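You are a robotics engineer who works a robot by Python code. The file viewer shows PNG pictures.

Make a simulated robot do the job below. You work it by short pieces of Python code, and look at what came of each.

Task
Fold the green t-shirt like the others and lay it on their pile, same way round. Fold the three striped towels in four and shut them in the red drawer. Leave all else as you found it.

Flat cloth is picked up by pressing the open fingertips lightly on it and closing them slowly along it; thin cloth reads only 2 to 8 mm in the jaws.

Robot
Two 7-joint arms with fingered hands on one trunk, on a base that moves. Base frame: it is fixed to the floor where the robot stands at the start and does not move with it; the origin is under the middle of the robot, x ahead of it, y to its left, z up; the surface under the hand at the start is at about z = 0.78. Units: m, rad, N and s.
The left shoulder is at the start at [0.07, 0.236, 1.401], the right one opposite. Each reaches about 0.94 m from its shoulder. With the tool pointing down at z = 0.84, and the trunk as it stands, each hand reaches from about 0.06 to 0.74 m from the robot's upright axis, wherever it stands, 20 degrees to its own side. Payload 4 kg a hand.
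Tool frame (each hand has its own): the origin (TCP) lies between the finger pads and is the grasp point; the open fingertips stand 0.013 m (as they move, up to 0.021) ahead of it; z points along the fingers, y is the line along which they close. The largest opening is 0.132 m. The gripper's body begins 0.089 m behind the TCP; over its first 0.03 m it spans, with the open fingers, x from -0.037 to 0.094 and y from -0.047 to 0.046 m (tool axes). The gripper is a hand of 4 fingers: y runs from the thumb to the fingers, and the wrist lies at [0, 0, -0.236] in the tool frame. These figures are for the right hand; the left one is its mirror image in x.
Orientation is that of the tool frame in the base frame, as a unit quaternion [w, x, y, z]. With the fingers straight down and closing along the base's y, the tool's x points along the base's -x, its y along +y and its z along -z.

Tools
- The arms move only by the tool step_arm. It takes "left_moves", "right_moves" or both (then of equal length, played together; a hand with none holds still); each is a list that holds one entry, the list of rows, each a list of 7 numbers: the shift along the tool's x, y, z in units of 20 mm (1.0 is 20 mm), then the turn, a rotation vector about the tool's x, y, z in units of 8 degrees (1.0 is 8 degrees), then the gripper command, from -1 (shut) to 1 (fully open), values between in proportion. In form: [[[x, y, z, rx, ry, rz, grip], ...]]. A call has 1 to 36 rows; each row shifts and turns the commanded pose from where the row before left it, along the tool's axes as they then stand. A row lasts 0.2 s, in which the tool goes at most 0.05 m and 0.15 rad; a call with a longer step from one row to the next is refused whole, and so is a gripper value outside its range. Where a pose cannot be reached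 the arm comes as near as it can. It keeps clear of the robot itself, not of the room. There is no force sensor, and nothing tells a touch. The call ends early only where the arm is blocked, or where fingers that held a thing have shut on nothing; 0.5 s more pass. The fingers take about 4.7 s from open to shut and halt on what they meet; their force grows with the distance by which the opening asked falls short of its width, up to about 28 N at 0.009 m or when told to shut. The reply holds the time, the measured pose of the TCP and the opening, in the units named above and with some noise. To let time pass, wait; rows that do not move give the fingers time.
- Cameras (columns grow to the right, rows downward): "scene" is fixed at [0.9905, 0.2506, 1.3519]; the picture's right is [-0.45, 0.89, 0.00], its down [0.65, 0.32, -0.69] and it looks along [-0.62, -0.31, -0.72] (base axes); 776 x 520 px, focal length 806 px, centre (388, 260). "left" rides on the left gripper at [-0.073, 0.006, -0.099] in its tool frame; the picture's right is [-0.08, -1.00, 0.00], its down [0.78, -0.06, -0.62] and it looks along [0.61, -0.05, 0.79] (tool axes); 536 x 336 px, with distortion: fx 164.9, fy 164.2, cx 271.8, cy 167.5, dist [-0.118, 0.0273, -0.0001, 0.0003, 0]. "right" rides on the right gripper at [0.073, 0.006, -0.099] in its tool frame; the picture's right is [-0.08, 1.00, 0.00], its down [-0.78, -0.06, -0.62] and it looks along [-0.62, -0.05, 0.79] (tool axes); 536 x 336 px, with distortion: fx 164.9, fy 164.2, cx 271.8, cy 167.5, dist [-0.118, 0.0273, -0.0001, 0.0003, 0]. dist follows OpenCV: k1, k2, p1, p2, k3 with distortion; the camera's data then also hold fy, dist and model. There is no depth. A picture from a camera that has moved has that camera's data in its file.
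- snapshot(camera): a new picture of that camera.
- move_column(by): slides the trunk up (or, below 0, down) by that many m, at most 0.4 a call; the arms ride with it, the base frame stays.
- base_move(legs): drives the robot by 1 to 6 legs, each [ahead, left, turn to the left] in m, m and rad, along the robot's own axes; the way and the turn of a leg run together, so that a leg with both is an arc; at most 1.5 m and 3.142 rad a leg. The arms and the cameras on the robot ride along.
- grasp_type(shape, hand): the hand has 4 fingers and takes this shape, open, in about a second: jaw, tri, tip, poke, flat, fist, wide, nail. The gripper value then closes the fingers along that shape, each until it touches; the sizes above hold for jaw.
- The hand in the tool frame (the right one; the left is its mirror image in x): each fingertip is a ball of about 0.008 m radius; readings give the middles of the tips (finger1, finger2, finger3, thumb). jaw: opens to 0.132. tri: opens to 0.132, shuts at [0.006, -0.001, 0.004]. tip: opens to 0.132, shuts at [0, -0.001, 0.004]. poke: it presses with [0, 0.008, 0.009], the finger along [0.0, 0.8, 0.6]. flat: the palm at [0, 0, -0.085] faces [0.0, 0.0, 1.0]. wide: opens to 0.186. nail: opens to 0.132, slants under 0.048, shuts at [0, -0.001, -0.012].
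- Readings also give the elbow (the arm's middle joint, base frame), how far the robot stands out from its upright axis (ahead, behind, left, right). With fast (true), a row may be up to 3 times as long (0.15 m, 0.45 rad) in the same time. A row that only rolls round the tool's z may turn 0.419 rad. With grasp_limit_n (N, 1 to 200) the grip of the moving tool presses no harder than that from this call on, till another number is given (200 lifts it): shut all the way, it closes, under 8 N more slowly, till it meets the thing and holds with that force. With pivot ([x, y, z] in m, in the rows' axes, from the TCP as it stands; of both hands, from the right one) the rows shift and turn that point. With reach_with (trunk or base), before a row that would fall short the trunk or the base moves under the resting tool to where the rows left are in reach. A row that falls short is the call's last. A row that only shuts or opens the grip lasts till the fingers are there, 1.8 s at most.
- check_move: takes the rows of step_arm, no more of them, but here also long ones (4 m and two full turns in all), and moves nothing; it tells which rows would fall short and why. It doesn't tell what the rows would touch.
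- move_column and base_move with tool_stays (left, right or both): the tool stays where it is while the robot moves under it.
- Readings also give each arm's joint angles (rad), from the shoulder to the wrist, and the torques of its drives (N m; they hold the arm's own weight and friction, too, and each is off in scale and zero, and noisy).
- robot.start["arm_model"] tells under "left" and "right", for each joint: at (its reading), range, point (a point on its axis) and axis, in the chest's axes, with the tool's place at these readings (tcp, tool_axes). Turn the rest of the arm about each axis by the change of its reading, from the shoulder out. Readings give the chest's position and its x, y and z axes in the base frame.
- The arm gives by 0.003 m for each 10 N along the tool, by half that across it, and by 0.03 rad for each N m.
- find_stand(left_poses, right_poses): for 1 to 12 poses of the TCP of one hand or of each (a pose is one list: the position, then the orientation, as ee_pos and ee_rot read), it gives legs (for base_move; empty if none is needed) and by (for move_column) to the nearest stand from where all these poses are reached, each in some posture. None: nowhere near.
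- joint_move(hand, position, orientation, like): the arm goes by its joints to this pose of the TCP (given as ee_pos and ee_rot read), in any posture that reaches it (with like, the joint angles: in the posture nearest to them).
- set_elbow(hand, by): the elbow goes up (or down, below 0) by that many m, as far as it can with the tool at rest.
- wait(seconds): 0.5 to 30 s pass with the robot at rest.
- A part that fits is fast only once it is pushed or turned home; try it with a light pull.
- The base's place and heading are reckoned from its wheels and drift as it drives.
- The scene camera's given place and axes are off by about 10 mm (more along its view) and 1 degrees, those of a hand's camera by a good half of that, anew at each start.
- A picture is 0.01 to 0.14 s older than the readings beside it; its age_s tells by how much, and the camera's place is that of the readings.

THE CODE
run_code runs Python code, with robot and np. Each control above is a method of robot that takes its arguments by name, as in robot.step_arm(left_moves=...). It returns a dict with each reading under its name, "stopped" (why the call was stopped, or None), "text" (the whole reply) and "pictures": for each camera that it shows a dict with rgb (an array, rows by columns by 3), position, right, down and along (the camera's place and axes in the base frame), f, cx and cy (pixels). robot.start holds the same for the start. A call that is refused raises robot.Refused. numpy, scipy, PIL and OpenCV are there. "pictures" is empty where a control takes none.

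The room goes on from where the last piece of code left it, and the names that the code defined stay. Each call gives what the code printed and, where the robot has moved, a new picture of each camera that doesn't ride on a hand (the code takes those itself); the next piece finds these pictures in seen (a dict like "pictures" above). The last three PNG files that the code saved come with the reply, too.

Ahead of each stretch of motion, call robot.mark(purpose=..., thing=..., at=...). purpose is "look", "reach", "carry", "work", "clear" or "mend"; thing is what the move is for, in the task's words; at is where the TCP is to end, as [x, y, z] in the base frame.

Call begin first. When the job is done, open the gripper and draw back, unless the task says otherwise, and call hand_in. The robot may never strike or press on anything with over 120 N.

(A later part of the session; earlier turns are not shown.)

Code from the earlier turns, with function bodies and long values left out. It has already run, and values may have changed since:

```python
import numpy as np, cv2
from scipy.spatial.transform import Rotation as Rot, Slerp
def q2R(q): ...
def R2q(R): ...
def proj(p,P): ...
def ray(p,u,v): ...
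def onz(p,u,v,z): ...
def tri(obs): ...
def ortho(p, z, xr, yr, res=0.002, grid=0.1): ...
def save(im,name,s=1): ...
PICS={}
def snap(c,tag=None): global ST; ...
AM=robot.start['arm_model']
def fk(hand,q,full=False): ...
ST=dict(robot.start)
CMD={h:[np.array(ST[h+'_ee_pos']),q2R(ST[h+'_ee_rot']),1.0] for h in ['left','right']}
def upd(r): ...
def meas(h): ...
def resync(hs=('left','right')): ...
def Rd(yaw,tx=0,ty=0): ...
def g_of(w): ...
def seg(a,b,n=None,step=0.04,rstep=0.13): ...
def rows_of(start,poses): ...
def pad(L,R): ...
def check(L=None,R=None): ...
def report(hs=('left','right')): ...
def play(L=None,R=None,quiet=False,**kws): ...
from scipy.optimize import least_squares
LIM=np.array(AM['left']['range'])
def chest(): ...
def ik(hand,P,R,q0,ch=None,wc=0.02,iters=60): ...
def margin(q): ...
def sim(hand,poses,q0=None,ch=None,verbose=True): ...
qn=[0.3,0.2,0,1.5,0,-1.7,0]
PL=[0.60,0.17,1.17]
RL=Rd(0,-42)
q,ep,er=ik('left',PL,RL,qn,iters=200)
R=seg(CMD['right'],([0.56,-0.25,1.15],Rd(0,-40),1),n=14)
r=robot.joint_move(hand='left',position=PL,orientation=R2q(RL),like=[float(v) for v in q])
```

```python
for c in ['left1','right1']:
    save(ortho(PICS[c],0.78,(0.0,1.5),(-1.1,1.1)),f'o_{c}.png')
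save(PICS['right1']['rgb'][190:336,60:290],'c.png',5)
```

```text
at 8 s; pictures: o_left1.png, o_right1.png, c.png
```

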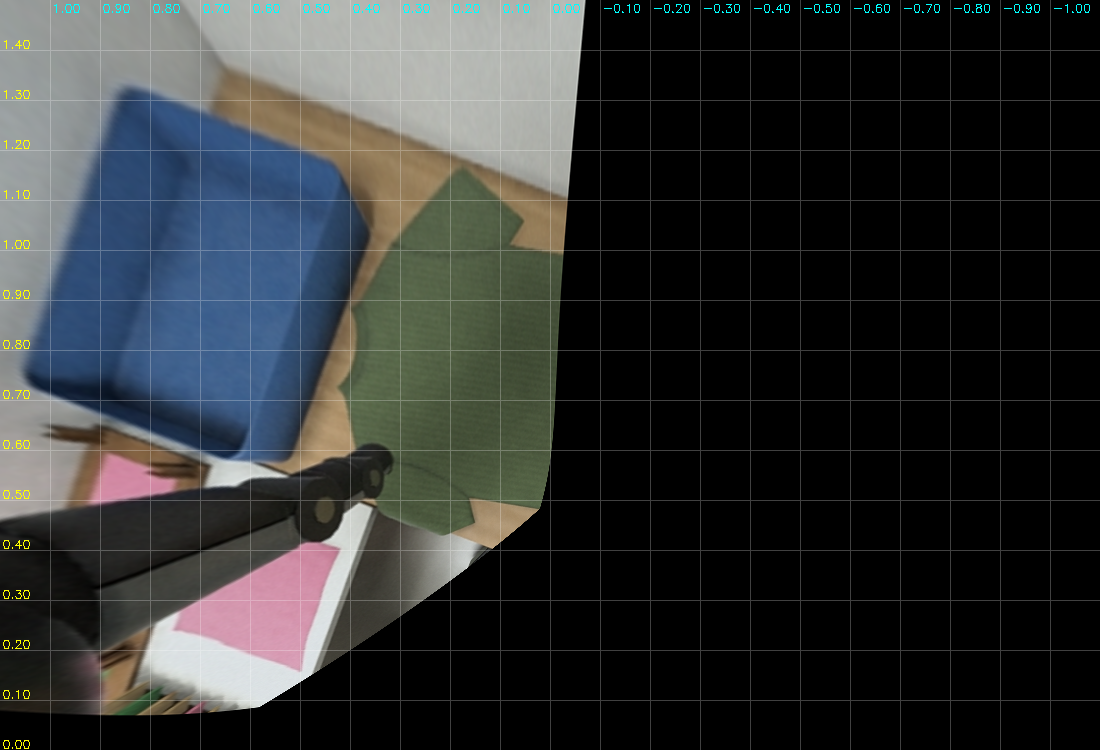

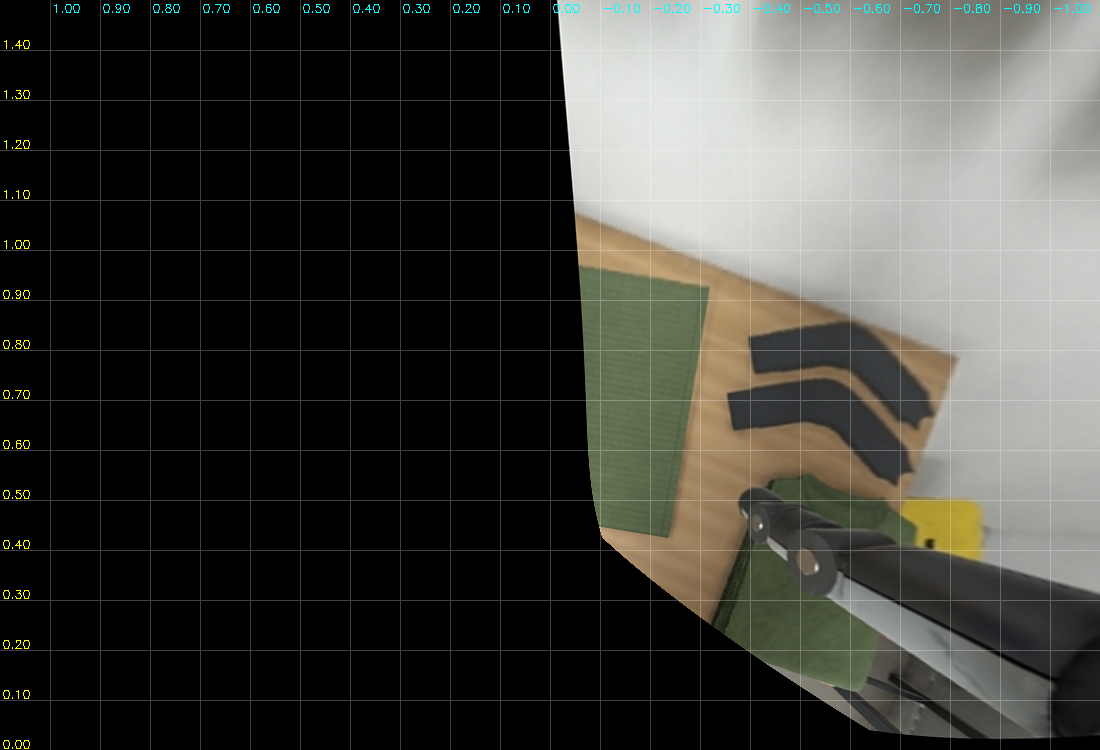

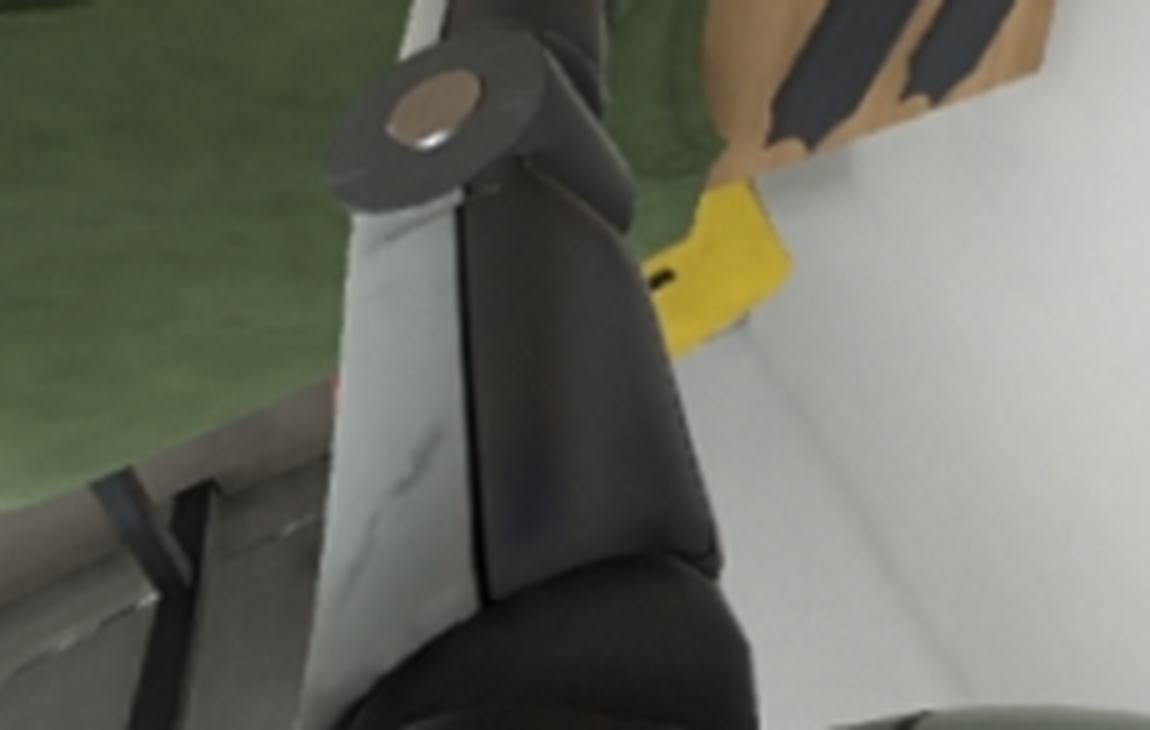

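```python
def crops(items,name,half=14,s=8,cols=6):
    tiles=[]
    for tag,u,v in items:
        im=PICS[tag]['rgb']; M=np.array([[s,0,-(u-half)*s],[0,s,-(v-half)*s]],float)
        t=cv2.warpAffine(im,M,(2*half*s,2*half*s),flags=cv2.INTER_CUBIC)
        c=half*s
        for a,b in(((c-12,c),(c-4,c)),((c+4,c),(c+12,c)),((c,c-12),(c,c-4)),((c,c+4),(c,c+12))): cv2.line(t,a,b,(255,0,0),1)
        cv2.putText(t,f'{tag} {u:.1f},{v:.1f}',(2,12),0,0.42,(255,255,255),1); tiles.append(t)
    while len(tiles)%cols: tiles.append(np.zeros_like(tiles[0]))
    save(np.vstack([np.hstack(tiles[i:i+cols]) for i in range(0,len(tiles),cols)]),name)
F={'hemN':[('scene1',233,156),('left0',473,140.5),('right0',257,14),('right1',98.5,109.5)],
'hemF':[('right0',251,232.5),('right1',284.5,91.5)],
'pitN':[('scene1',559.5,322),('left0',295,84),('left1',429.5,107.5)],
'slvN':[('scene1',564.5,282),('left0',296.5,114.5),('left1',461,109)],
'sock1':[('right0',207,159.5),('right1',214.5,130.5)],
'sock2':[('right0',220.5,185),('right1',235,118.5)],
'sock3':[('right0',217,215),('right1',265,120.5)],
'tabBR':[('right0',82,207),('right1',268,204.5)],
'white':[('left0',180,88),('left1',397,178)],
}
crops([o for v in F.values() for o in v],'c.png')
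for k,v in F.items():
    X,e=tri([(PICS[t],u,w) for t,u,w in v]); print(k,np.round(X,3),e)
```

```text
hemN [ 0.429 -0.238  0.773] [array([-7.4, -3.2]), array([-6.5,  3.3]), array([4.8, 2.7]), array([3.6, 0.5])]
hemF [ 0.91  -0.317  0.798] [array([ 1.6, -0.3]), array([0.2, 1.5])]
pitN [0.501 0.171 0.775] [array([-10.6,  -0.3]), array([-0.9,  1.3]), array([-1.6,  3.7])]
slvN [0.452 0.16  0.775] [array([-9.7, -0. ]), array([-0.4,  0.2]), array([-1.2,  4.4])]
sock1 [ 0.633 -0.359  0.806] [array([1.8, 0.1]), array([0.1, 1.2])]
sock2 [ 0.703 -0.35   0.805] [array([ 2.6, -0.1]), array([0.2, 1.9])]
sock3 [ 0.808 -0.389  0.806] [array([ 1.9, -0.2]), array([0.1, 1.5])]
tabBR [ 0.773 -0.797  0.8  ] [array([1.7, 0.2]), array([-0.2,  0.6])]
white [0.464 0.412 0.669] [array([ 1.8, -0.5]), array([-0.3,  1.2])]
at 8 s; pictures: c.png
```

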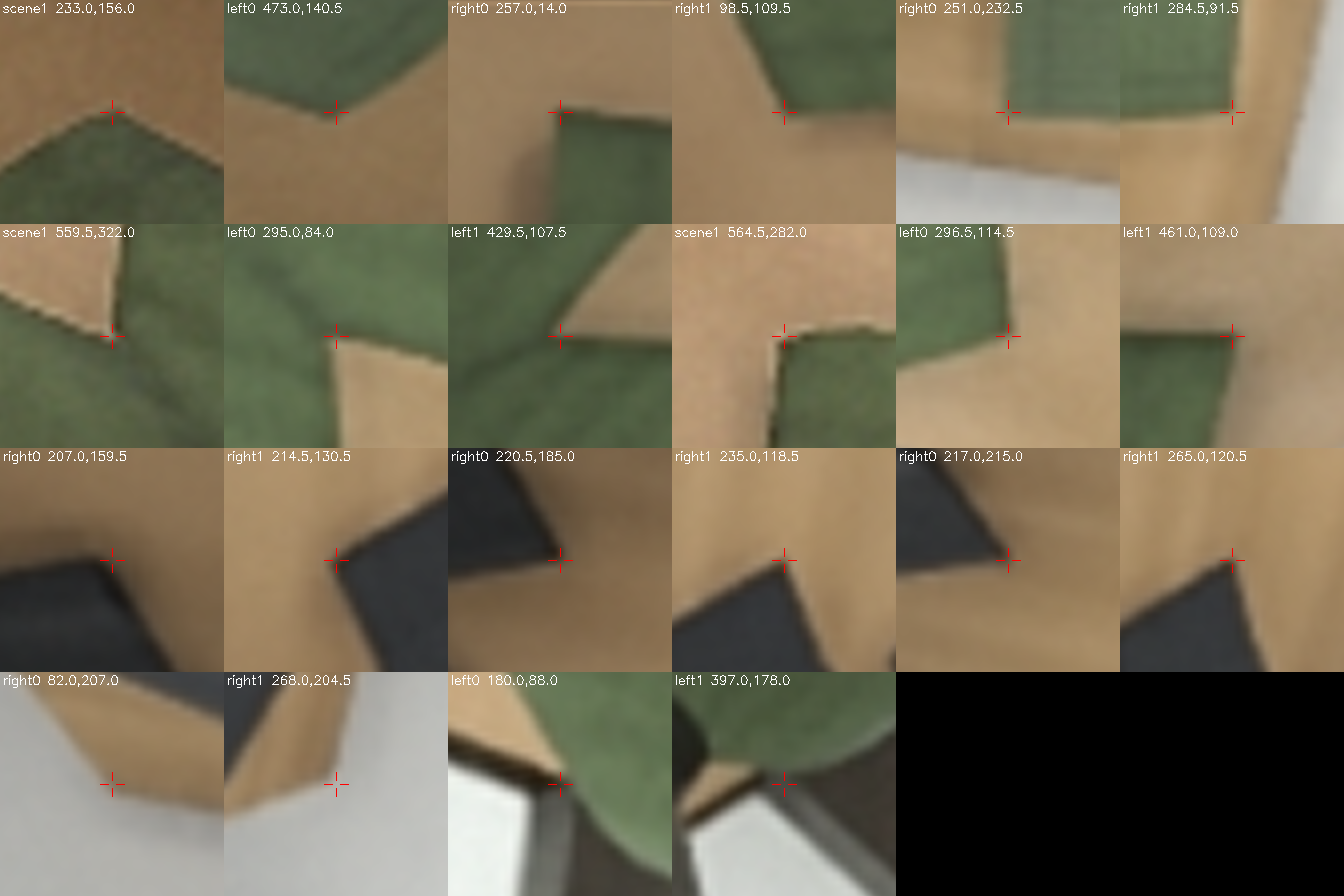

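```python
def tips(h,S=None):
    S=S or ST
    return np.array(S[h+'_ee_pos'])+np.array(S[h+'_fingertips'])@q2R(S[h+'_ee_rot']).T
def crop_circ(p,Ps,half=30,s=6,rad=0.008):
    tiles=[]
    for P in Ps:
        (u,v),ok=proj(p,P); M=np.array([[s,0,-(u-half)*s],[0,s,-(v-half)*s]],float)
        t=cv2.warpAffine(p['rgb'],M,(2*half*s,2*half*s),flags=cv2.INTER_CUBIC)
        t=np.clip(255*(t/255.)**0.7,0,255).astype(np.uint8)
        d=P-p['position']; d/=np.linalg.norm(d); a=np.cross(d,[0.3,0.2,1]);a/=np.linalg.norm(a);b=np.cross(d,a)
        th=np.linspace(0,6.28,40); uv,_=proj(p,P+rad*(np.outer(np.cos(th),a)+np.outer(np.sin(th),b)))
        for x,y in uv: cv2.circle(t,(int((x-u+half)*s),int((y-v+half)*s)),1,(255,0,0),-1)
        cv2.putText(t,f'{u:.1f},{v:.1f}',(2,12),0,0.42,(255,255,0),1); tiles.append(t)
    return np.hstack(tiles)
S0=robot.start
save(np.vstack([crop_circ(PICS['scene0'],tips('left',S0)),crop_circ(PICS['scene0'],tips('right',S0))]),'a.png')
save(np.vstack([crop_circ(PICS['left1'],tips('left')),crop_circ(PICS['right1'],tips('right'))]),'b.png')
```

```text
at 8 s; pictures: a.png, b.png
```

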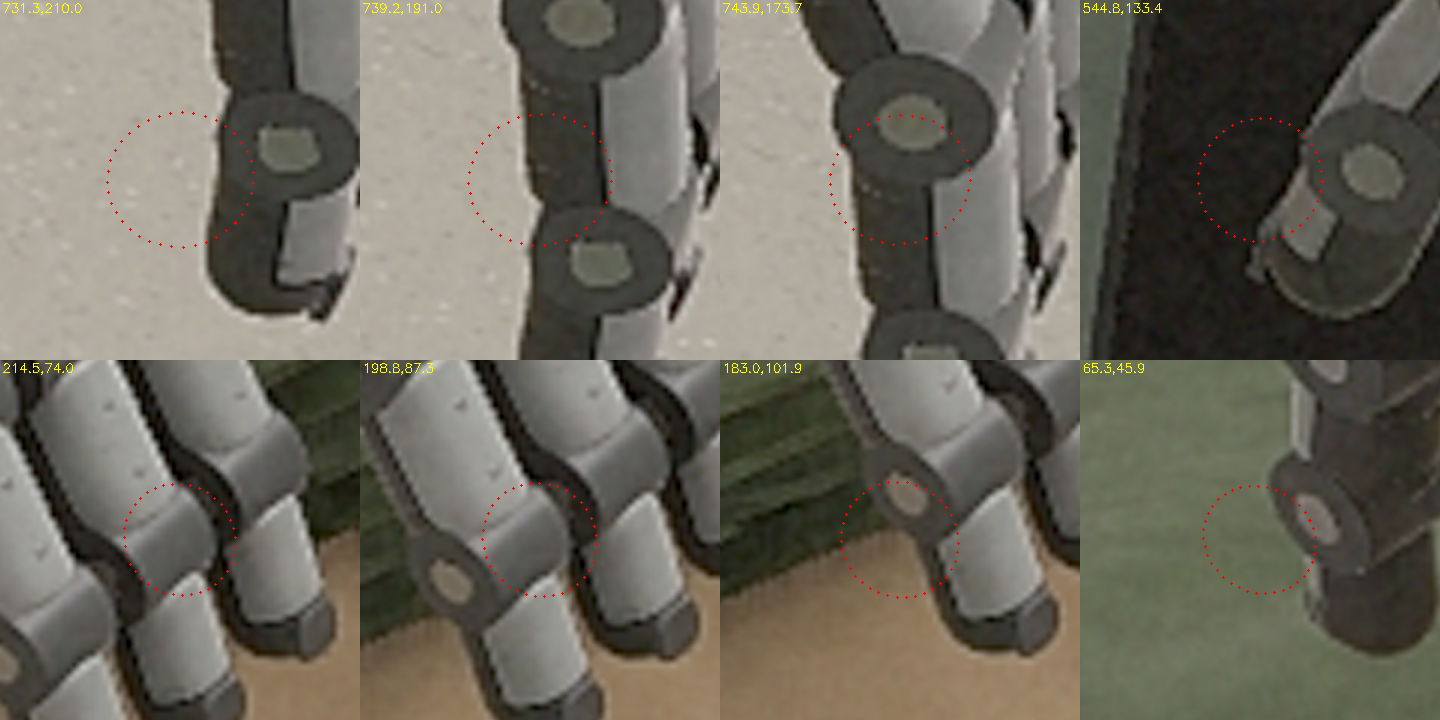

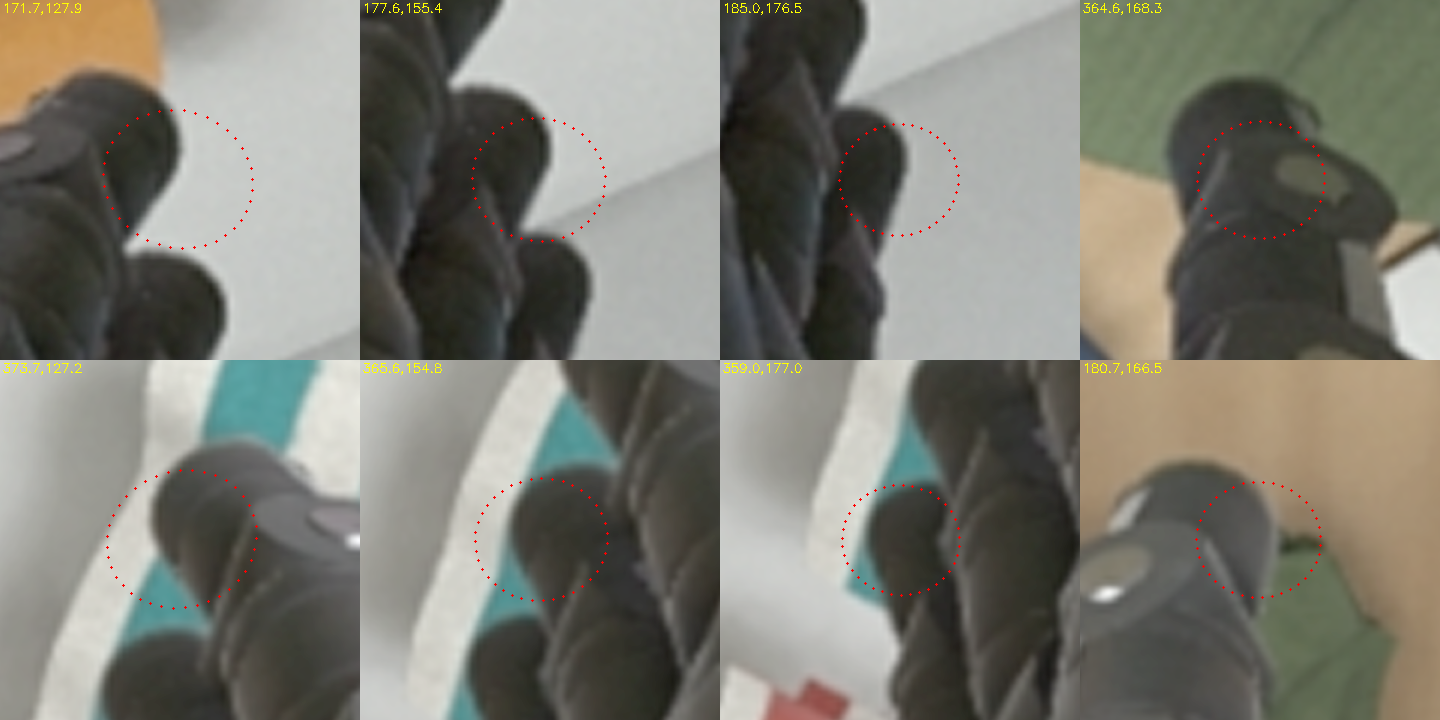

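```python
CAL={c:np.zeros(6) for c in['left','right','scene']}
def camof(p):
    if 'dist' not in p: return 'scene'
    return p['name']
for k,p in PICS.items(): p['name']=''.join(ch for ch in k if not ch.isdigit())
def corr(p,x=None):
    x=CAL[p['name']] if x is None else x
    A=np.stack([p['right'],p['down'],p['along']],1); U_,_,Vt=np.linalg.svd(A); A=U_@Vt
    A2=A@Rot.from_rotvec(x[3:]).as_matrix()
    q=dict(p); q['position']=p['position']+A@x[:3]; q['right'],q['down'],q['along']=A2.T; return q
F['sock1'][0]=('right0',205.8,160); F['tabBR']=[('right0',80,206.5),('right1',268,204.5)]
F['white']=[('left0',178,88.5),('left1',394.5,178.5)]; F['hemF']=[('right0',250.7,233),('right1',285,92)]
ONT=['hemN','hemF','pitN','slvN','sock1','sock2','sock3','tabBR']
tipobs=[]
for h,i,du,dv in[('left',0,15,11),('left',3,13,12),('right',0,16.5,10.5),('right',2,16.5,10),('right',3,19,10)]:
    P=tips(h,S0)[i]; uv,_=proj(PICS['scene0'],P)
    P2=P+q2R(S0[h+'_ee_rot'])[:,1]*(0.003 if i<3 else -0.003)
    tipobs.append(('scene0',P2,uv+[du,dv],3.0))
for h,off in[('left',[(0,-11,-6),(1,-9,-4.5),(2,-8,-3),(3,-3,-5.5)]),('right',[(0,8,-4),(1,6,-2),(2,4.5,-1),(3,-7.5,-2)])]:
    for i,du,dv in off:
        P=tips(h)[i]; uv,_=proj(PICS[h+'1'],P)
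        tipobs.append((h+'1',P+meas(h)[1][:,1]*(0.003 if i<3 else -0.003),uv+[du,dv],3.5))
def bundle():
    names=list(F); tags=sorted({o[0] for v in F.values() for o in v if not o[0].startswith('scene')})
    X0=np.array([tri([(corr(PICS[t]),u,w) for t,u,w in F[k]])[0] for k in names])
    def res(x):
        c={n:x[6*i:6*i+6] for i,n in enumerate(['left','right','scene'])}; zt=x[18]
        X=x[19:19+3*len(names)].reshape(-1,3); D=x[19+3*len(names):].reshape(-1,6); r=[]
        pc={t:corr(PICS[t],c[PICS[t]['name']]) for t in set(tags)|{o[0] for v in F.values() for o in v}|{o[0] for o in tipobs}}
        for k,P in zip(names,X):
            for t,u,w in F[k]:
                p=pc[t] if t not in tags else corr(pc[t],D[tags.index(t)])
                r+=list((proj(p,P)[0]-[u,w])/0.6)
            if k in ONT: r.append((P[2]-zt-(0 if k.startswith('tab') else 0.005))/0.003)
        for t,P,uv,s in tipobs: r+=list((proj(pc[t],P)[0]-uv)/s)
        for n in c:
            sp,sr=(0.012,0.017) if n=='scene' else (0.005,0.01)
            r+=list(c[n][:3]/sp)+list(c[n][3:]/sr)
        r+=list((D[:,:3]/0.002).ravel())+list((D[:,3:]/0.004).ravel())
        r.append((zt-0.78)/0.01)
        return np.array(r)
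    x0=np.r_[CAL['left'],CAL['right'],CAL['scene'],0.78,X0.ravel(),np.zeros(6*len(tags))]
    s=least_squares(res,x0,loss='soft_l1',f_scale=2); x=s.x
    for i,n in enumerate(['left','right','scene']):
        CAL[n]=x[6*i:6*i+6]; print(n,np.round(CAL[n][:3]*1000,1),np.round(np.degrees(CAL[n][3:]),2))
    cov=np.linalg.inv(s.jac.T@s.jac)
    print('table z',x[18],'+-',np.sqrt(cov[18,18]),'cost',s.cost)
    PT={k:P for k,P in zip(names,x[19:19+3*len(names)].reshape(-1,3))}
    for k in PT: print(k,np.round(PT[k],3))
    return PT
PT=bundle()
```

```text
left [3.3 3.3 1. ] [-0.3   0.14  0.29]
right [1.2 0.9 6.6] [-0.03  0.29 -0.  ]
scene [-6.2 -0.9 -4.4] [ 0.59 -0.42 -0.25]
table z 0.7801454437453209 +- 0.00322800643378477 cost 10.661792001753607
hemN [ 0.433 -0.241  0.784]
hemF [ 0.931 -0.324  0.785]
pitN [0.499 0.167 0.784]
slvN [0.451 0.156 0.786]
sock1 [ 0.648 -0.37   0.786]
sock2 [ 0.719 -0.358  0.786]
sock3 [ 0.831 -0.4    0.786]
tabBR [ 0.794 -0.833  0.779]
white [0.474 0.377 0.746]
at 8 s; pictures: none, as the robot has not moved
```

```python
def C(tag): return corr(PICS[tag])
def snap(c,tag=None):
    r=robot.snapshot(camera=c); p=r['pictures'][c]; p['name']=c
    if tag: PICS[tag]=p
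    return corr(p)
def hd(a): a=np.radians(a); return np.array([np.cos(a),np.sin(a),0.])
def ortho2(p,z,xr,yr,ang=0,org=(0,0),res=0.001,grid=0.05,gam=1.0,pts=None):
    e1=hd(ang);e2=hd(ang+90);o=np.array([org[0],org[1],0.])
    q=dict(p); M=np.stack([e1,e2,[0,0,1]])
    q['position']=M@(p['position']-o)
    for k in('right','down','along'): q[k]=M@p[k]
    if gam!=1: q['rgb']=np.clip(255*(p['rgb']/255.)**gam,0,255).astype(np.uint8)
    im=ortho(q,z,xr,yr,res,grid)
    if pts is not None:
        for a,b in pts: cv2.circle(im,(int((yr[1]-b)/res),int((xr[1]-a)/res)),4,(255,0,0),1)
    return im
hemC=(PT['hemN']+PT['hemF'])/2; d=PT['hemF']-PT['hemN']; SA=np.degrees(np.arctan2(d[1],d[0])); print(hemC,SA,np.linalg.norm(d))
save(ortho2(C('left1'),0.785,(-0.45,0.48),(0.15,0.95),SA,hemC),'a.png')
save(ortho2(C('scene1'),0.785,(-0.5,0.3),(-0.5,0.8),SA,hemC),'b.png')
crops([('scene1',252,41),('scene1',262,57),('scene1',35,141),('scene1',46,157),('left0',446,200),('left0',507,224),('right0',115.5,129),('right0',143,121),('right0',150,110),('right0',10,108),('right1',60,290),('right1',202,182)],'c.png',half=20,s=6)
```

```text
[ 0.68223984 -0.28232109  0.78467397] -9.431168005099947 0.5049062001938669
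at 8 s; pictures: a.png, b.png, c.png
```

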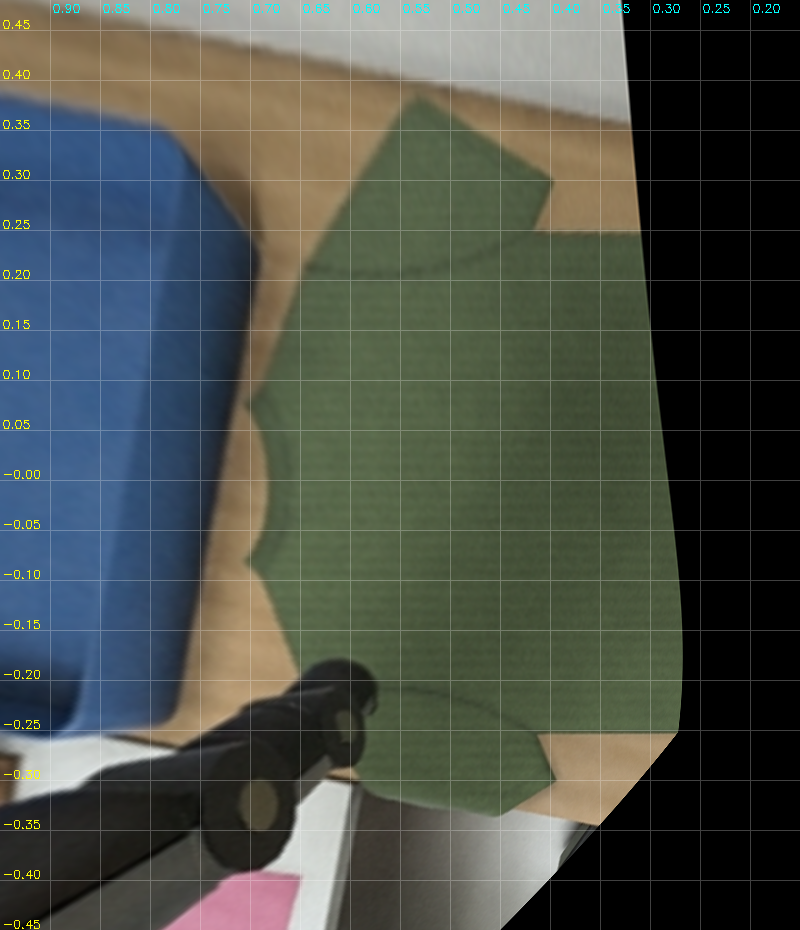

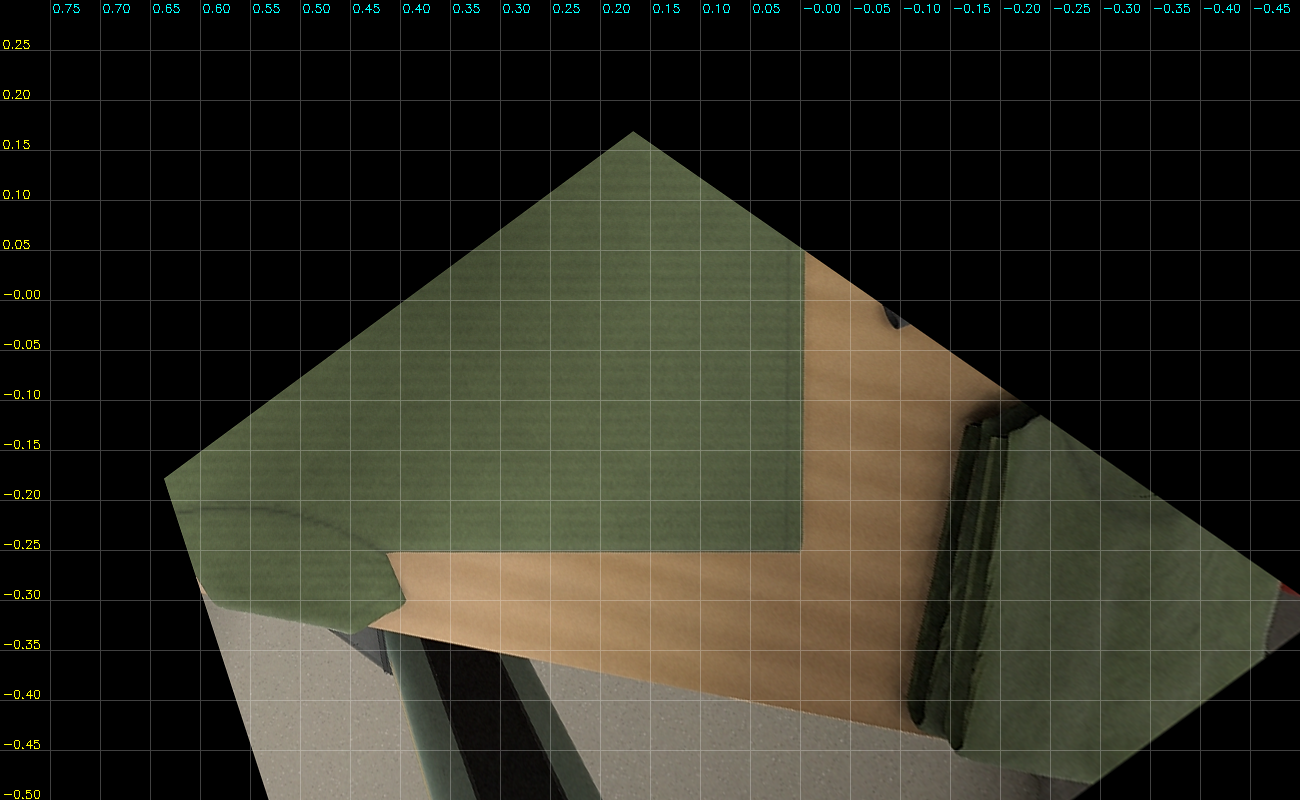

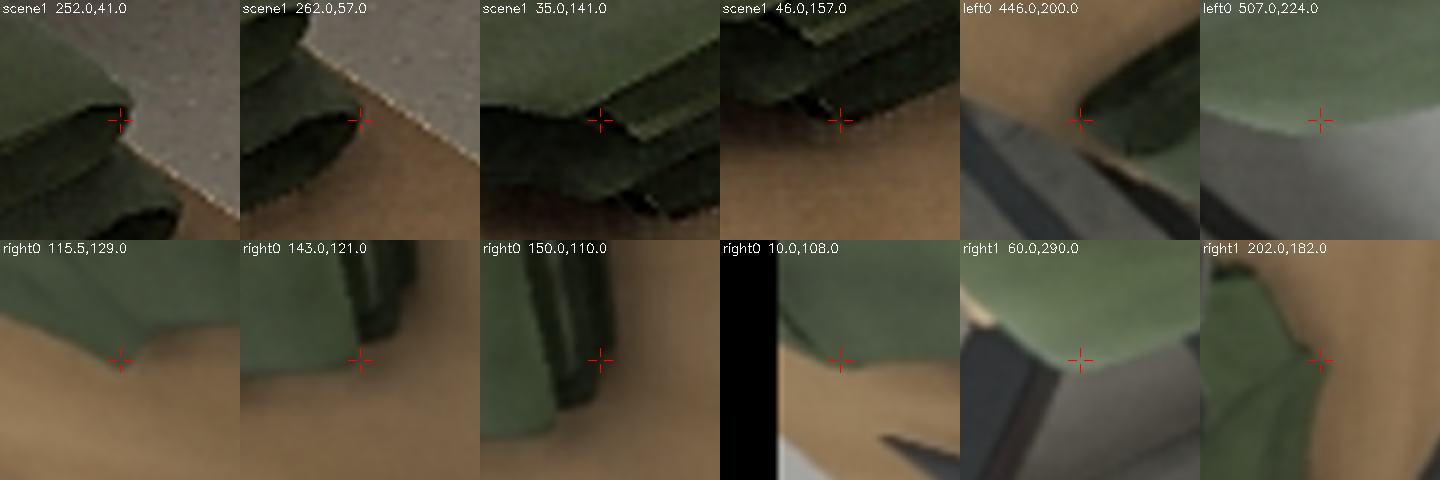

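```python
print(tri([(C('scene1'),35,141),(C('right0'),142.5,119.5)]))
print(tri([(C('left0'),504,226),(C('right1'),59,291.5)]))
print(tri([(C('right0'),115.5,130),(C('right1'),204,182)]))
a=onz(C('scene1'),265,52,0.78);b=onz(C('scene1'),608,283,0.78); print(a,b,np.degrees(np.arctan2(*(b-a)[1::-1]))-90)
RA=np.degrees(np.arctan2(*(b-a)[1::-1]))-90
Uv,Vv=hd(RA),hd(RA+90)
def toR(P): P=np.array(P,float); return np.round([P@Uv,P@Vv,P[2]],3)
def frR(u,v,z): return u*Uv+v*Vv+np.array([0,0,z])
print(toR(a),toR(PT['tabBR']),toR(PT['white']),toR(onz(C('left1'),219,147,0.78)))
ims=[ortho2(C(t),0.825,(0.25,0.8),(-0.55,-0.1),RA,gam=0.7) for t in['scene1','right0','right1','left0']]
save(np.hstack(ims),'a.png')
Tv,Sv=hd(SA),hd(SA+90)
def frS(t,s,z): return np.array([hemC[0],hemC[1],z])+t*Tv+s*Sv
def toS(P): d=np.array(P)-hemC; return np.round([d@Tv,d@Sv,P[2]],3)
r=robot.find_stand(left_poses=[list(frS(0.35,0.52,0.80))+R2q(Rd(SA,-15))],right_poses=[list(frS(0.22,0.03,0.80))+R2q(Rd(SA))]); print(r['text'])
```

```text
(array([ 0.54103142, -0.42687349,  0.81768364]), [array([-3.7, -2.6]), array([ 2.7, -1.6])])
(array([ 0.15986612, -0.58302725,  0.81387185]), [array([-0.3,  0.8]), array([ 3.1, -1.9])])
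(array([ 0.55789582, -0.49723507,  0.81218309]), [array([1.2, 0.6]), array([-0.2,  0.5])])
[ 0.22625259 -0.33399636  0.78      ] [0.42722855 0.19303041 0.78      ] -20.873809443249826
[ 0.33  -0.231  0.78 ] [ 1.039 -0.495  0.779] [0.309 0.521 0.746] [1.02  1.092 0.78 ]
legs: [[0.375, 0.225, 0.0], [0.0, 0.0, -0.262]]
by: -0.3
at 8 s; pictures: scene, a.png
```

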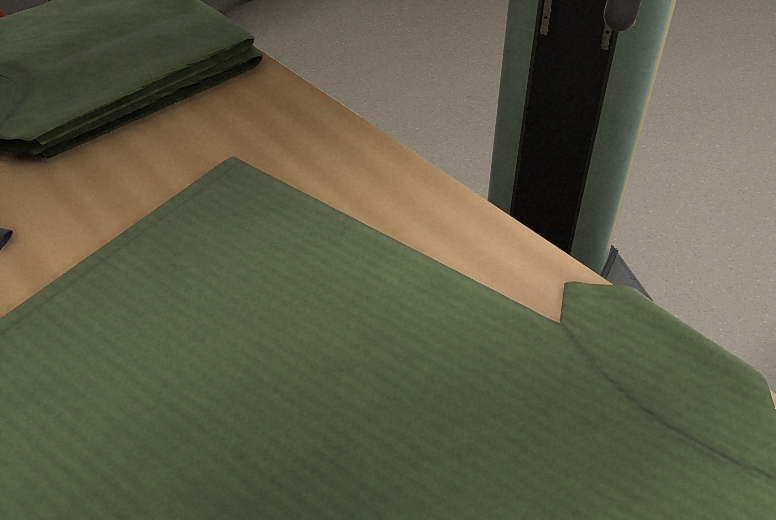

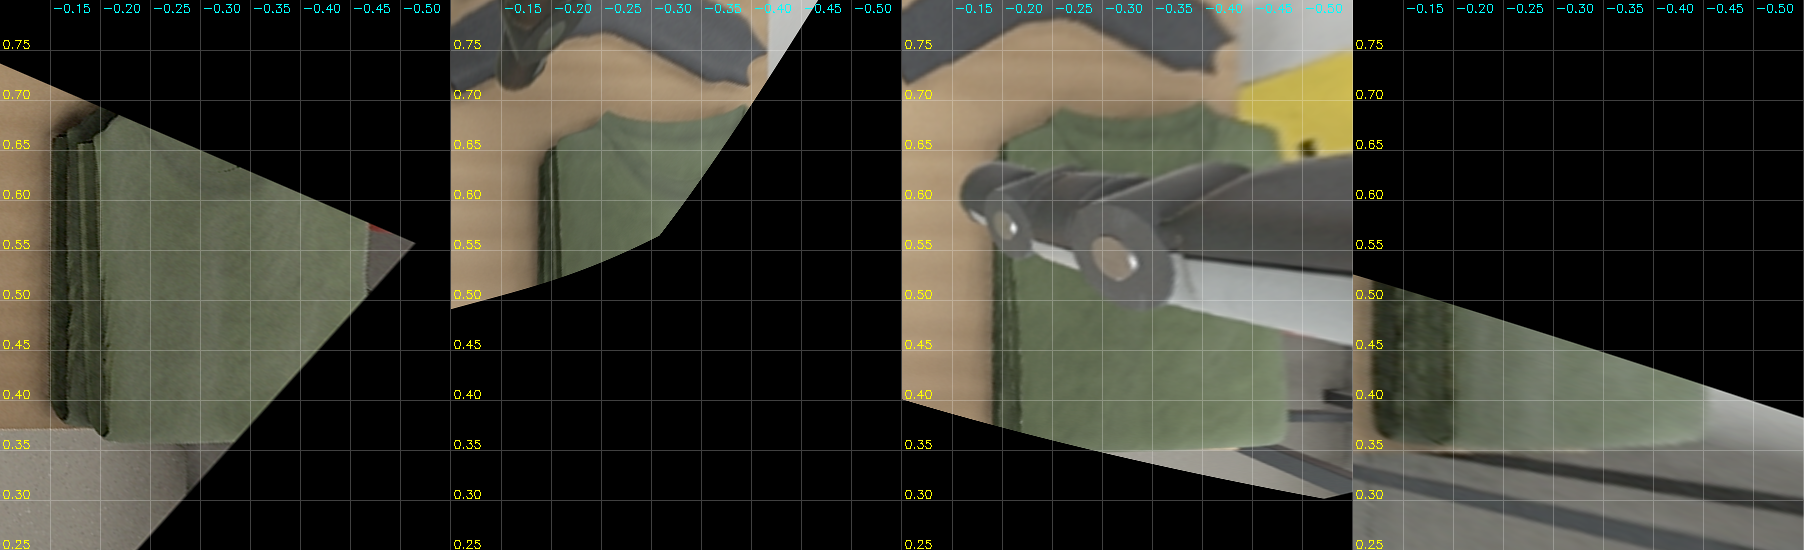

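```python
def Rz(a): return Rot.from_rotvec([0,0,np.radians(a)]).as_matrix()
def chest_at(P,a,z=1.401): return np.array([P[0],P[1],z])+0.004*hd(a),Rz(a)
def sim0(hand,poses,ch,q0=None,verbose=True):
    q,ep,er=ik(hand,poses[0][0],poses[0][1],qn if q0 is None else q0,ch,iters=150)
    if verbose: print('  start',np.round(q,2),round(ep,3),round(er,3))
    return sim(hand,poses,q,ch,verbose)
def arc(t0,t1,s,h,n,z0=0.797,z1=0.81,tilt=0):
    th=np.linspace(0,np.pi,n+1)
    return [(frS((t0+t1)/2-(t1-t0)/2*np.cos(a),s,z0+(z1-z0)*a/np.pi+h*np.sin(a)),Rd(SA,tilt*a/np.pi),-1) for a in th]
for tb,z in[(-0.44,1.40),(-0.44,1.45),(-0.56,1.40)]:
    ch=chest_at(frS(tb,0.27,0),SA,z); print(tb,z,toR(frS(tb,0.27,0)))
    sim0('left',arc(-0.268,0.01,0.545,0.12,12),ch); sim0('right',arc(-0.215,-0.04,0.03,0.08,12),ch)
for tb,z in[(-0.44,1.25),(-0.44,1.2),(-0.44,1.15),(-0.42,1.2)]:
    ch=chest_at(frS(tb,0.27,0),SA,z); print('far',tb,z)
    sim0('left',arc(0.29,-0.03,0.53,0.13,12),ch); sim0('right',arc(0.215,0.04,0.03,0.08,12),ch)
for u,v in[(254,150),(254,165),(276,180),(334,155),(317,175),(258,126)]: print(np.round(onz(C('left0'),u,v,0.2),2))
```

```text
-0.44 1.4 [0.253 0.157 0.   ]
  start [-0.75  0.03  0.31  2.14 -0.99 -1.3   0.77] 0.0 0.0
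left end q [-0.02  0.02  0.04  1.66  0.24 -1.64 -0.28] min margin 0.04 max err 0.0 0.0
  start [-0.69 -0.01  0.01  2.12  0.02 -1.44 -0.04] 0.0 0.0
right end q [-0.17  0.03 -0.05  1.81  0.22 -1.64 -0.16] min margin 0.19 max err 0.0 0.0
-0.44 1.45 [0.253 0.157 0.   ]
  start [-0.76  0.24  0.08  1.99 -0.61 -1.16  0.68] 0.0 0.0
left end q [-0.02 -0.    0.11  1.51 -0.01 -1.5  -0.1 ] min margin 0.03 max err 0.0 0.0
  start [-0.63  0.11  0.02  1.95 -0.39 -1.3   0.43] 0.0 0.0
right end q [-0.16  0.01  0.05  1.66 -0.25 -1.5   0.2 ] min margin 0.27 max err 0.0 0.0
-0.56 1.4 [0.136 0.133 0.   ]
  start [-0.47 -0.05  0.07  2.01  0.32 -1.54 -0.4 ] 0.0 0.0
left end q [ 0.34  0.01  0.04  1.2   0.32 -1.55 -0.35] min margin 0.04 max err 0.0 0.0
  start [-0.33 -0.    0.01  1.91  0.02 -1.58 -0.03] 0.0 0.0
right end q [ 0.17  0.   -0.02  1.43  0.14 -1.61 -0.12] min margin 0.16 max err 0.0 0.0
far -0.44 1.25
  start [ 0.97  0.03  0.02  0.56 -0.01 -1.53 -0.03] 0.0 0.0
left end q [-0.07  0.    0.07  2.13  0.01 -2.01 -0.08] min margin 0.0 max err 0.065 0.323
  start [ 0.62  0.    0.    1.16  0.01 -1.79 -0.01] 0.0 0.0
right end q [ 0.13  0.01  0.    1.91  0.01 -2.01 -0.02] min margin 0.0 max err 0.038 0.172
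far -0.44 1.2
  start [ 0.95  0.03  0.02  0.73 -0.   -1.68 -0.04] 0.0 0.0
left end q [-0.01  0.01  0.06  2.22  0.02 -2.01 -0.08] min margin 0.0 max err 0.095 0.471
  start [ 0.65  0.01  0.    1.25  0.01 -1.91 -0.01] 0.0 0.0
right end q [ 0.18  0.01 -0.01  1.99  0.04 -2.01 -0.03] min margin 0.0 max err 0.063 0.304
far -0.44 1.15
  start [ 0.97  0.03  0.02  0.83  0.   -1.8  -0.04] 0.0 0.0
left end q [ 0.06  0.08  0.01  2.3   0.14 -2.01 -0.12] min margin 0.0 max err 0.127 0.632
  start [ 0.7   0.01 -0.    1.31  0.02 -2.01 -0.02] 0.003 0.011
right end q [ 0.25  0.06 -0.05  2.07  0.14 -2.01 -0.07] min margin 0.0 max err 0.09 0.437
far -0.42 1.2
  start [ 0.85  0.03  0.03  0.9  -0.   -1.76 -0.04] 0.0 0.0
left end q [-0.06 -0.    0.07  2.28  0.01 -2.01 -0.08] min margin 0.0 max err 0.1 0.503
  start [ 0.59  0.01  0.    1.35  0.01 -1.95 -0.02] 0.0 0.0
right end q [ 0.13  0.02 -0.01  2.06  0.05 -2.01 -0.03] min margin 0.0 max err 0.066 0.327
[0.01 0.27 0.2 ]
[-0.11  0.27  0.2 ]
[-0.23  0.11  0.2 ]
[ 0.01 -0.24  0.2 ]
[-0.17 -0.17  0.2 ]
[0.17 0.25 0.2 ]
at 8 s; pictures: none, as the robot has not moved
```

```python
TB,SB=-0.44,0.25
gL=(-0.266,0.545); gR=(-0.216,0.032)
W0=0.05
L=seg(CMD['left'],([gL[0]-TB,gL[1]-SB,0.86],Rd(0),g_of(W0)),n=16)
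R=seg(CMD['right'],([gR[0]-TB,gR[1]-SB,0.86],Rd(0),g_of(W0)),n=16)
sim('left',L);sim('right',R)
r=check(L,R)
if 'every row' in r['text']:
    robot.mark(purpose='reach',thing='green t-shirt, near sleeve and hem corner',at=[float(v) for v in frS(*gR,0.80)])
    r=play(L,R); print(r['text'])
    for c in['left','right']: save(snap(c,c+'2')['rgb'],c+'.png',2.5)
```

```text
left end q [-0.77  0.03 -0.04  2.33  1.03 -1.56 -0.98] min margin 0.02 max err 0.0 0.0
right end q [-0.66  0.27 -0.3   2.3   0.51 -1.61 -0.11] min margin 0.06 max err 0.0 0.0
every row is in reach
left fingertips at the last pose, as now bent (base frame): [[0.248, 0.272, 0.855], [0.248, 0.295, 0.855], [0.248, 0.318, 0.855], [0.098, 0.295, 0.856]]
right fingertips at the last pose, as now bent (base frame): [[0.297, -0.195, 0.856], [0.297, -0.218, 0.856], [0.297, -0.241, 0.856], [0.148, -0.218, 0.857]]
left [0.1745 0.2943 0.8603] err mm [ 0.5 -0.7  0.3] rot err deg [ 0.1 -0.1  0.2] w 0.0501 q [-0.76  0.1  -0.1   2.33  1.16 -1.57 -1.02]
right [ 0.2234 -0.2186  0.8613] err mm [-0.6 -0.6  1.3] rot err deg [ 0.2 -0.2  0. ] w 0.0501 q [-0.69  0.21 -0.23  2.32  0.36 -1.6  -0.05]
time: 12.7
left_ee_pos: [0.1745, 0.2943, 0.8603]
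left_ee_rot: [0.0, 0.706, 0.708, 0.001]
left_grip_width: 0.0501
left_shape: jaw
left_fingertips: [[-0.0233, 0.0316, 0.0055], [-0.0001, 0.0318, 0.0057], [0.0234, 0.0323, 0.0047], [-0.0004, -0.0347, 0.0028]]
left_joint angles: [-0.756, 0.099, -0.103, 2.332, 1.164, -1.571, -1.019]
left_joint torques: [-3.51, 2.5, 0.1, 5.8, 0.01, -0.19, 0.05]
left_elbow: [-0.1441, 0.2671, 1.128]
right_ee_pos: [0.2234, -0.2186, 0.8613]
right_ee_rot: [0.0, 0.707, 0.707, 0.002]
right_grip_width: 0.0501
right_shape: jaw
right_fingertips: [[0.0225, 0.0323, 0.0052], [0.0009, 0.0332, 0.0052], [-0.0235, 0.0338, 0.0047], [-0.0003, -0.0343, 0.0031]]
right_joint angles: [-0.689, 0.206, -0.229, 2.316, 0.358, -1.597, -0.049]
right_joint torques: [-2.53, 0.59, 0.49, 9.39, 0.01, -0.03, -0.01]
right_elbow: [-0.1241, -0.3, 1.118]
left joints allow a turn about the tool's z of: [2.269, -4.014]
right joints allow a turn about the tool's z of: [3.316, -3.316]
trunk travel left (down, up): [-0.88, 0.06]
robot x, y, heading: [0.0007, 0.0013, 0.0]
stands out: [0.29, 0.29, 0.35, 0.36]
chest position: [0.0001, 0.0001, 1.401]
chest axes: [[1.0, 0.0001, -0.0001], [-0.0001, 1.0, -0.0001], [0.0001, 0.0001, 1.0]]
at 13 s; pictures: scene, left.png, right.png
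```

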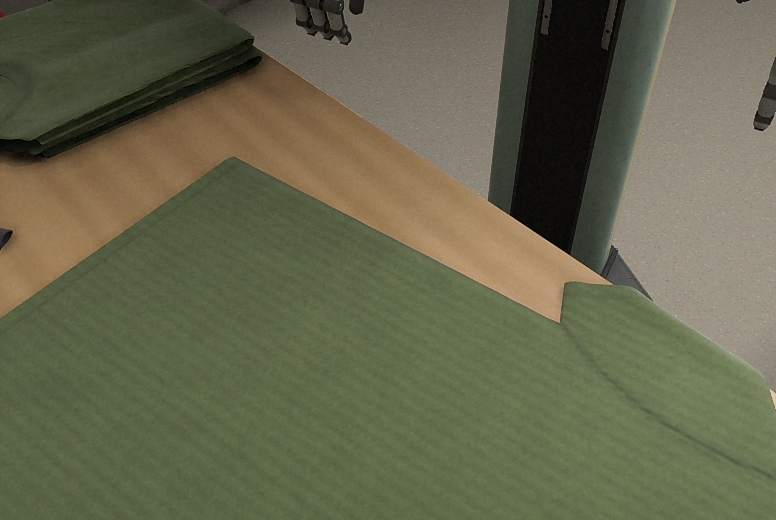

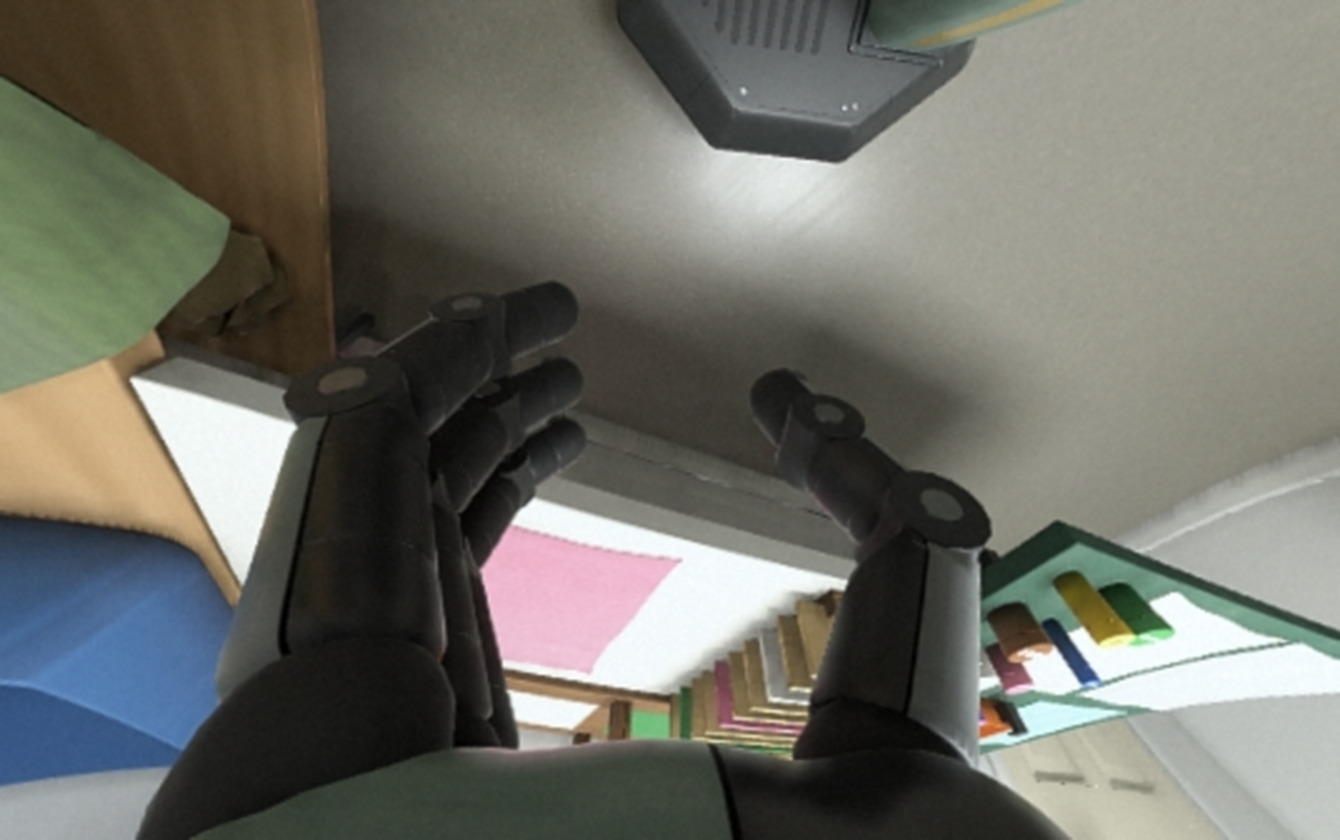

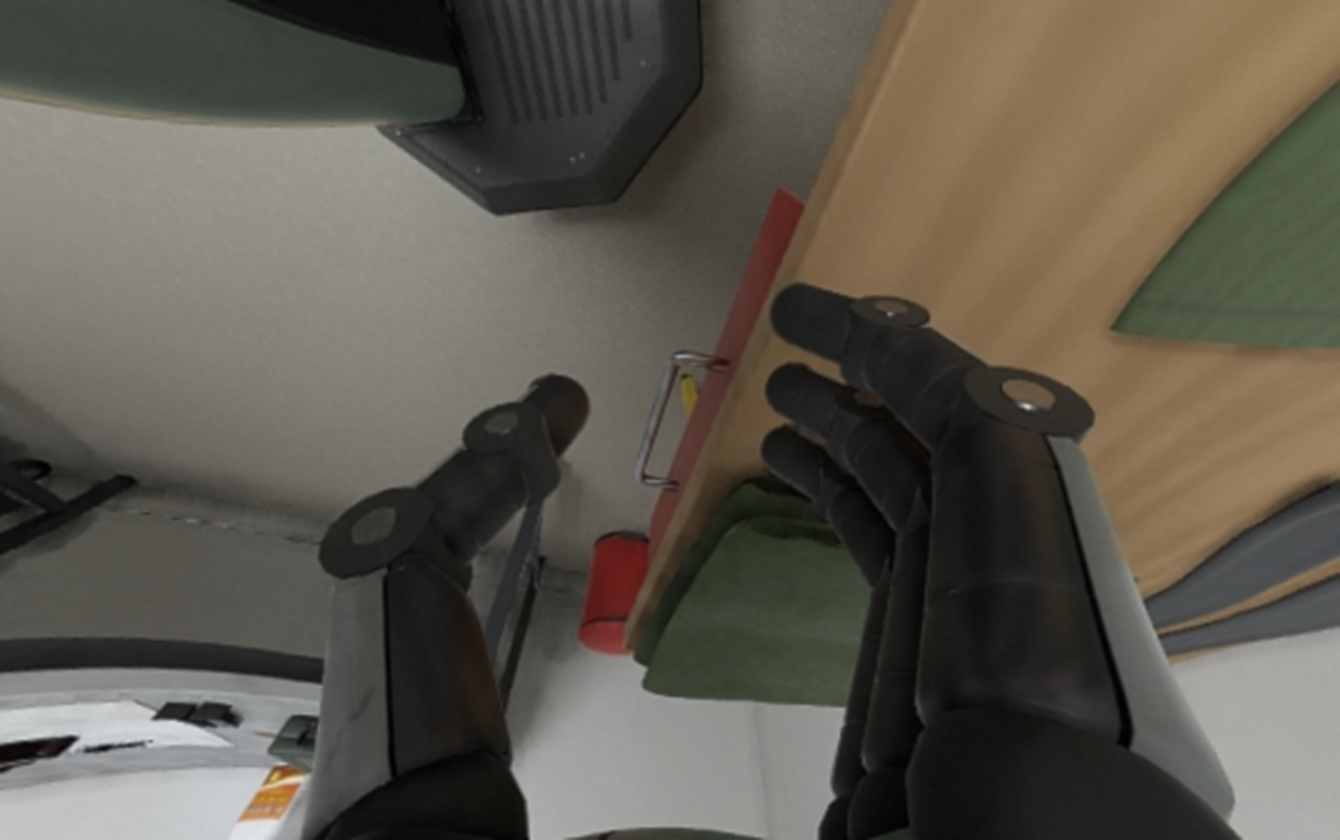

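```python
def onU(p,u,v,U):
    d=ray(p,u,v); o=np.array(p['position']); return o+d*(U-o@Uv)/(d@Uv)
pl=C('left2'); pr=C('right2')
for u,v in[(127,2),(131,60),(134,140),(64,134),(0,31),(91,88),(66,143)]: print((u,v),toR(onU(pl,u,v,0.33)),toR(onU(pl,u,v,0.36)))
print()
for u,v in[(312,75),(321.5,82),(260,212),(270,141),(256,192),(291,145),(271,194),(355,2),(365,2),(250,260)]: print((u,v),toR(onU(pr,u,v,0.33)),toR(onU(pr,u,v,0.31)))
def ortho_wall(p,U,vr,zr,res=0.001,grid=0.05,gam=1.0):
    M=np.stack([[0,0,1.],Vv,-Uv]); q=dict(p); q['position']=M@p['position']
    for k in('right','down','along'): q[k]=M@p[k]
    if gam!=1: q['rgb']=np.clip(255*(p['rgb']/255.)**gam,0,255).astype(np.uint8)
    return ortho(q,-U,zr,vr,res,grid)
save(ortho_wall(pl,0.335,(-0.2,0.9),(-0.1,0.85),gam=0.6),'a.png')
save(ortho_wall(pr,0.325,(-0.7,0.4),(-0.1,0.85),gam=0.7),'b.png')
save(np.hstack([ortho2(pl,0.0,(-0.6,0.9),(-0.3,0.9),RA,res=0.002,grid=0.1,gam=0.6),ortho2(pr,0.0,(-0.6,0.9),(-0.9,0.3),RA,res=0.002,grid=0.1,gam=0.6)]),'c.png')
```

```text
(127, 2) [0.33  0.313 0.603] [0.36  0.318 0.559]
(131, 60) [0.33  0.401 0.603] [0.36  0.416 0.559]
(134, 140) [0.33  0.597 0.604] [0.36  0.637 0.561]
(64, 134) [0.33  0.493 0.757] [0.36  0.52  0.732]
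(0, 31) [0.33  0.376 0.757] [0.36  0.389 0.732]
(91, 88) [0.33  0.435 0.698] [0.36  0.456 0.665]
(66, 143) [0.33  0.509 0.759] [0.36  0.538 0.734]

(312, 75) [ 0.33  -0.072  0.712] [ 0.31  -0.067  0.789]
(321.5, 82) [ 0.33  -0.072  0.762] [ 0.31  -0.068  0.824]
(260, 212) [ 0.33  -0.356  0.729] [ 0.31  -0.261  0.801]
(270, 141) [ 0.33  -0.275  0.544] [ 0.31  -0.206  0.674]
(256, 192) [ 0.33  -0.433  0.597] [ 0.31  -0.314  0.711]
(291, 145) [ 0.33  -0.165  0.748] [ 0.31  -0.131  0.814]
(271, 194) [ 0.33  -0.269  0.752] [ 0.31  -0.202  0.817]
(355, 2) [0.33  0.001 0.761] [ 0.31  -0.018  0.823]
(365, 2) [ 0.33  -0.004  0.784] [ 0.31  -0.021  0.839]
(250, 260) [ 0.33  -0.436  0.805] [ 0.31  -0.316  0.853]
at 13 s; pictures: a.png, b.png, c.png
```

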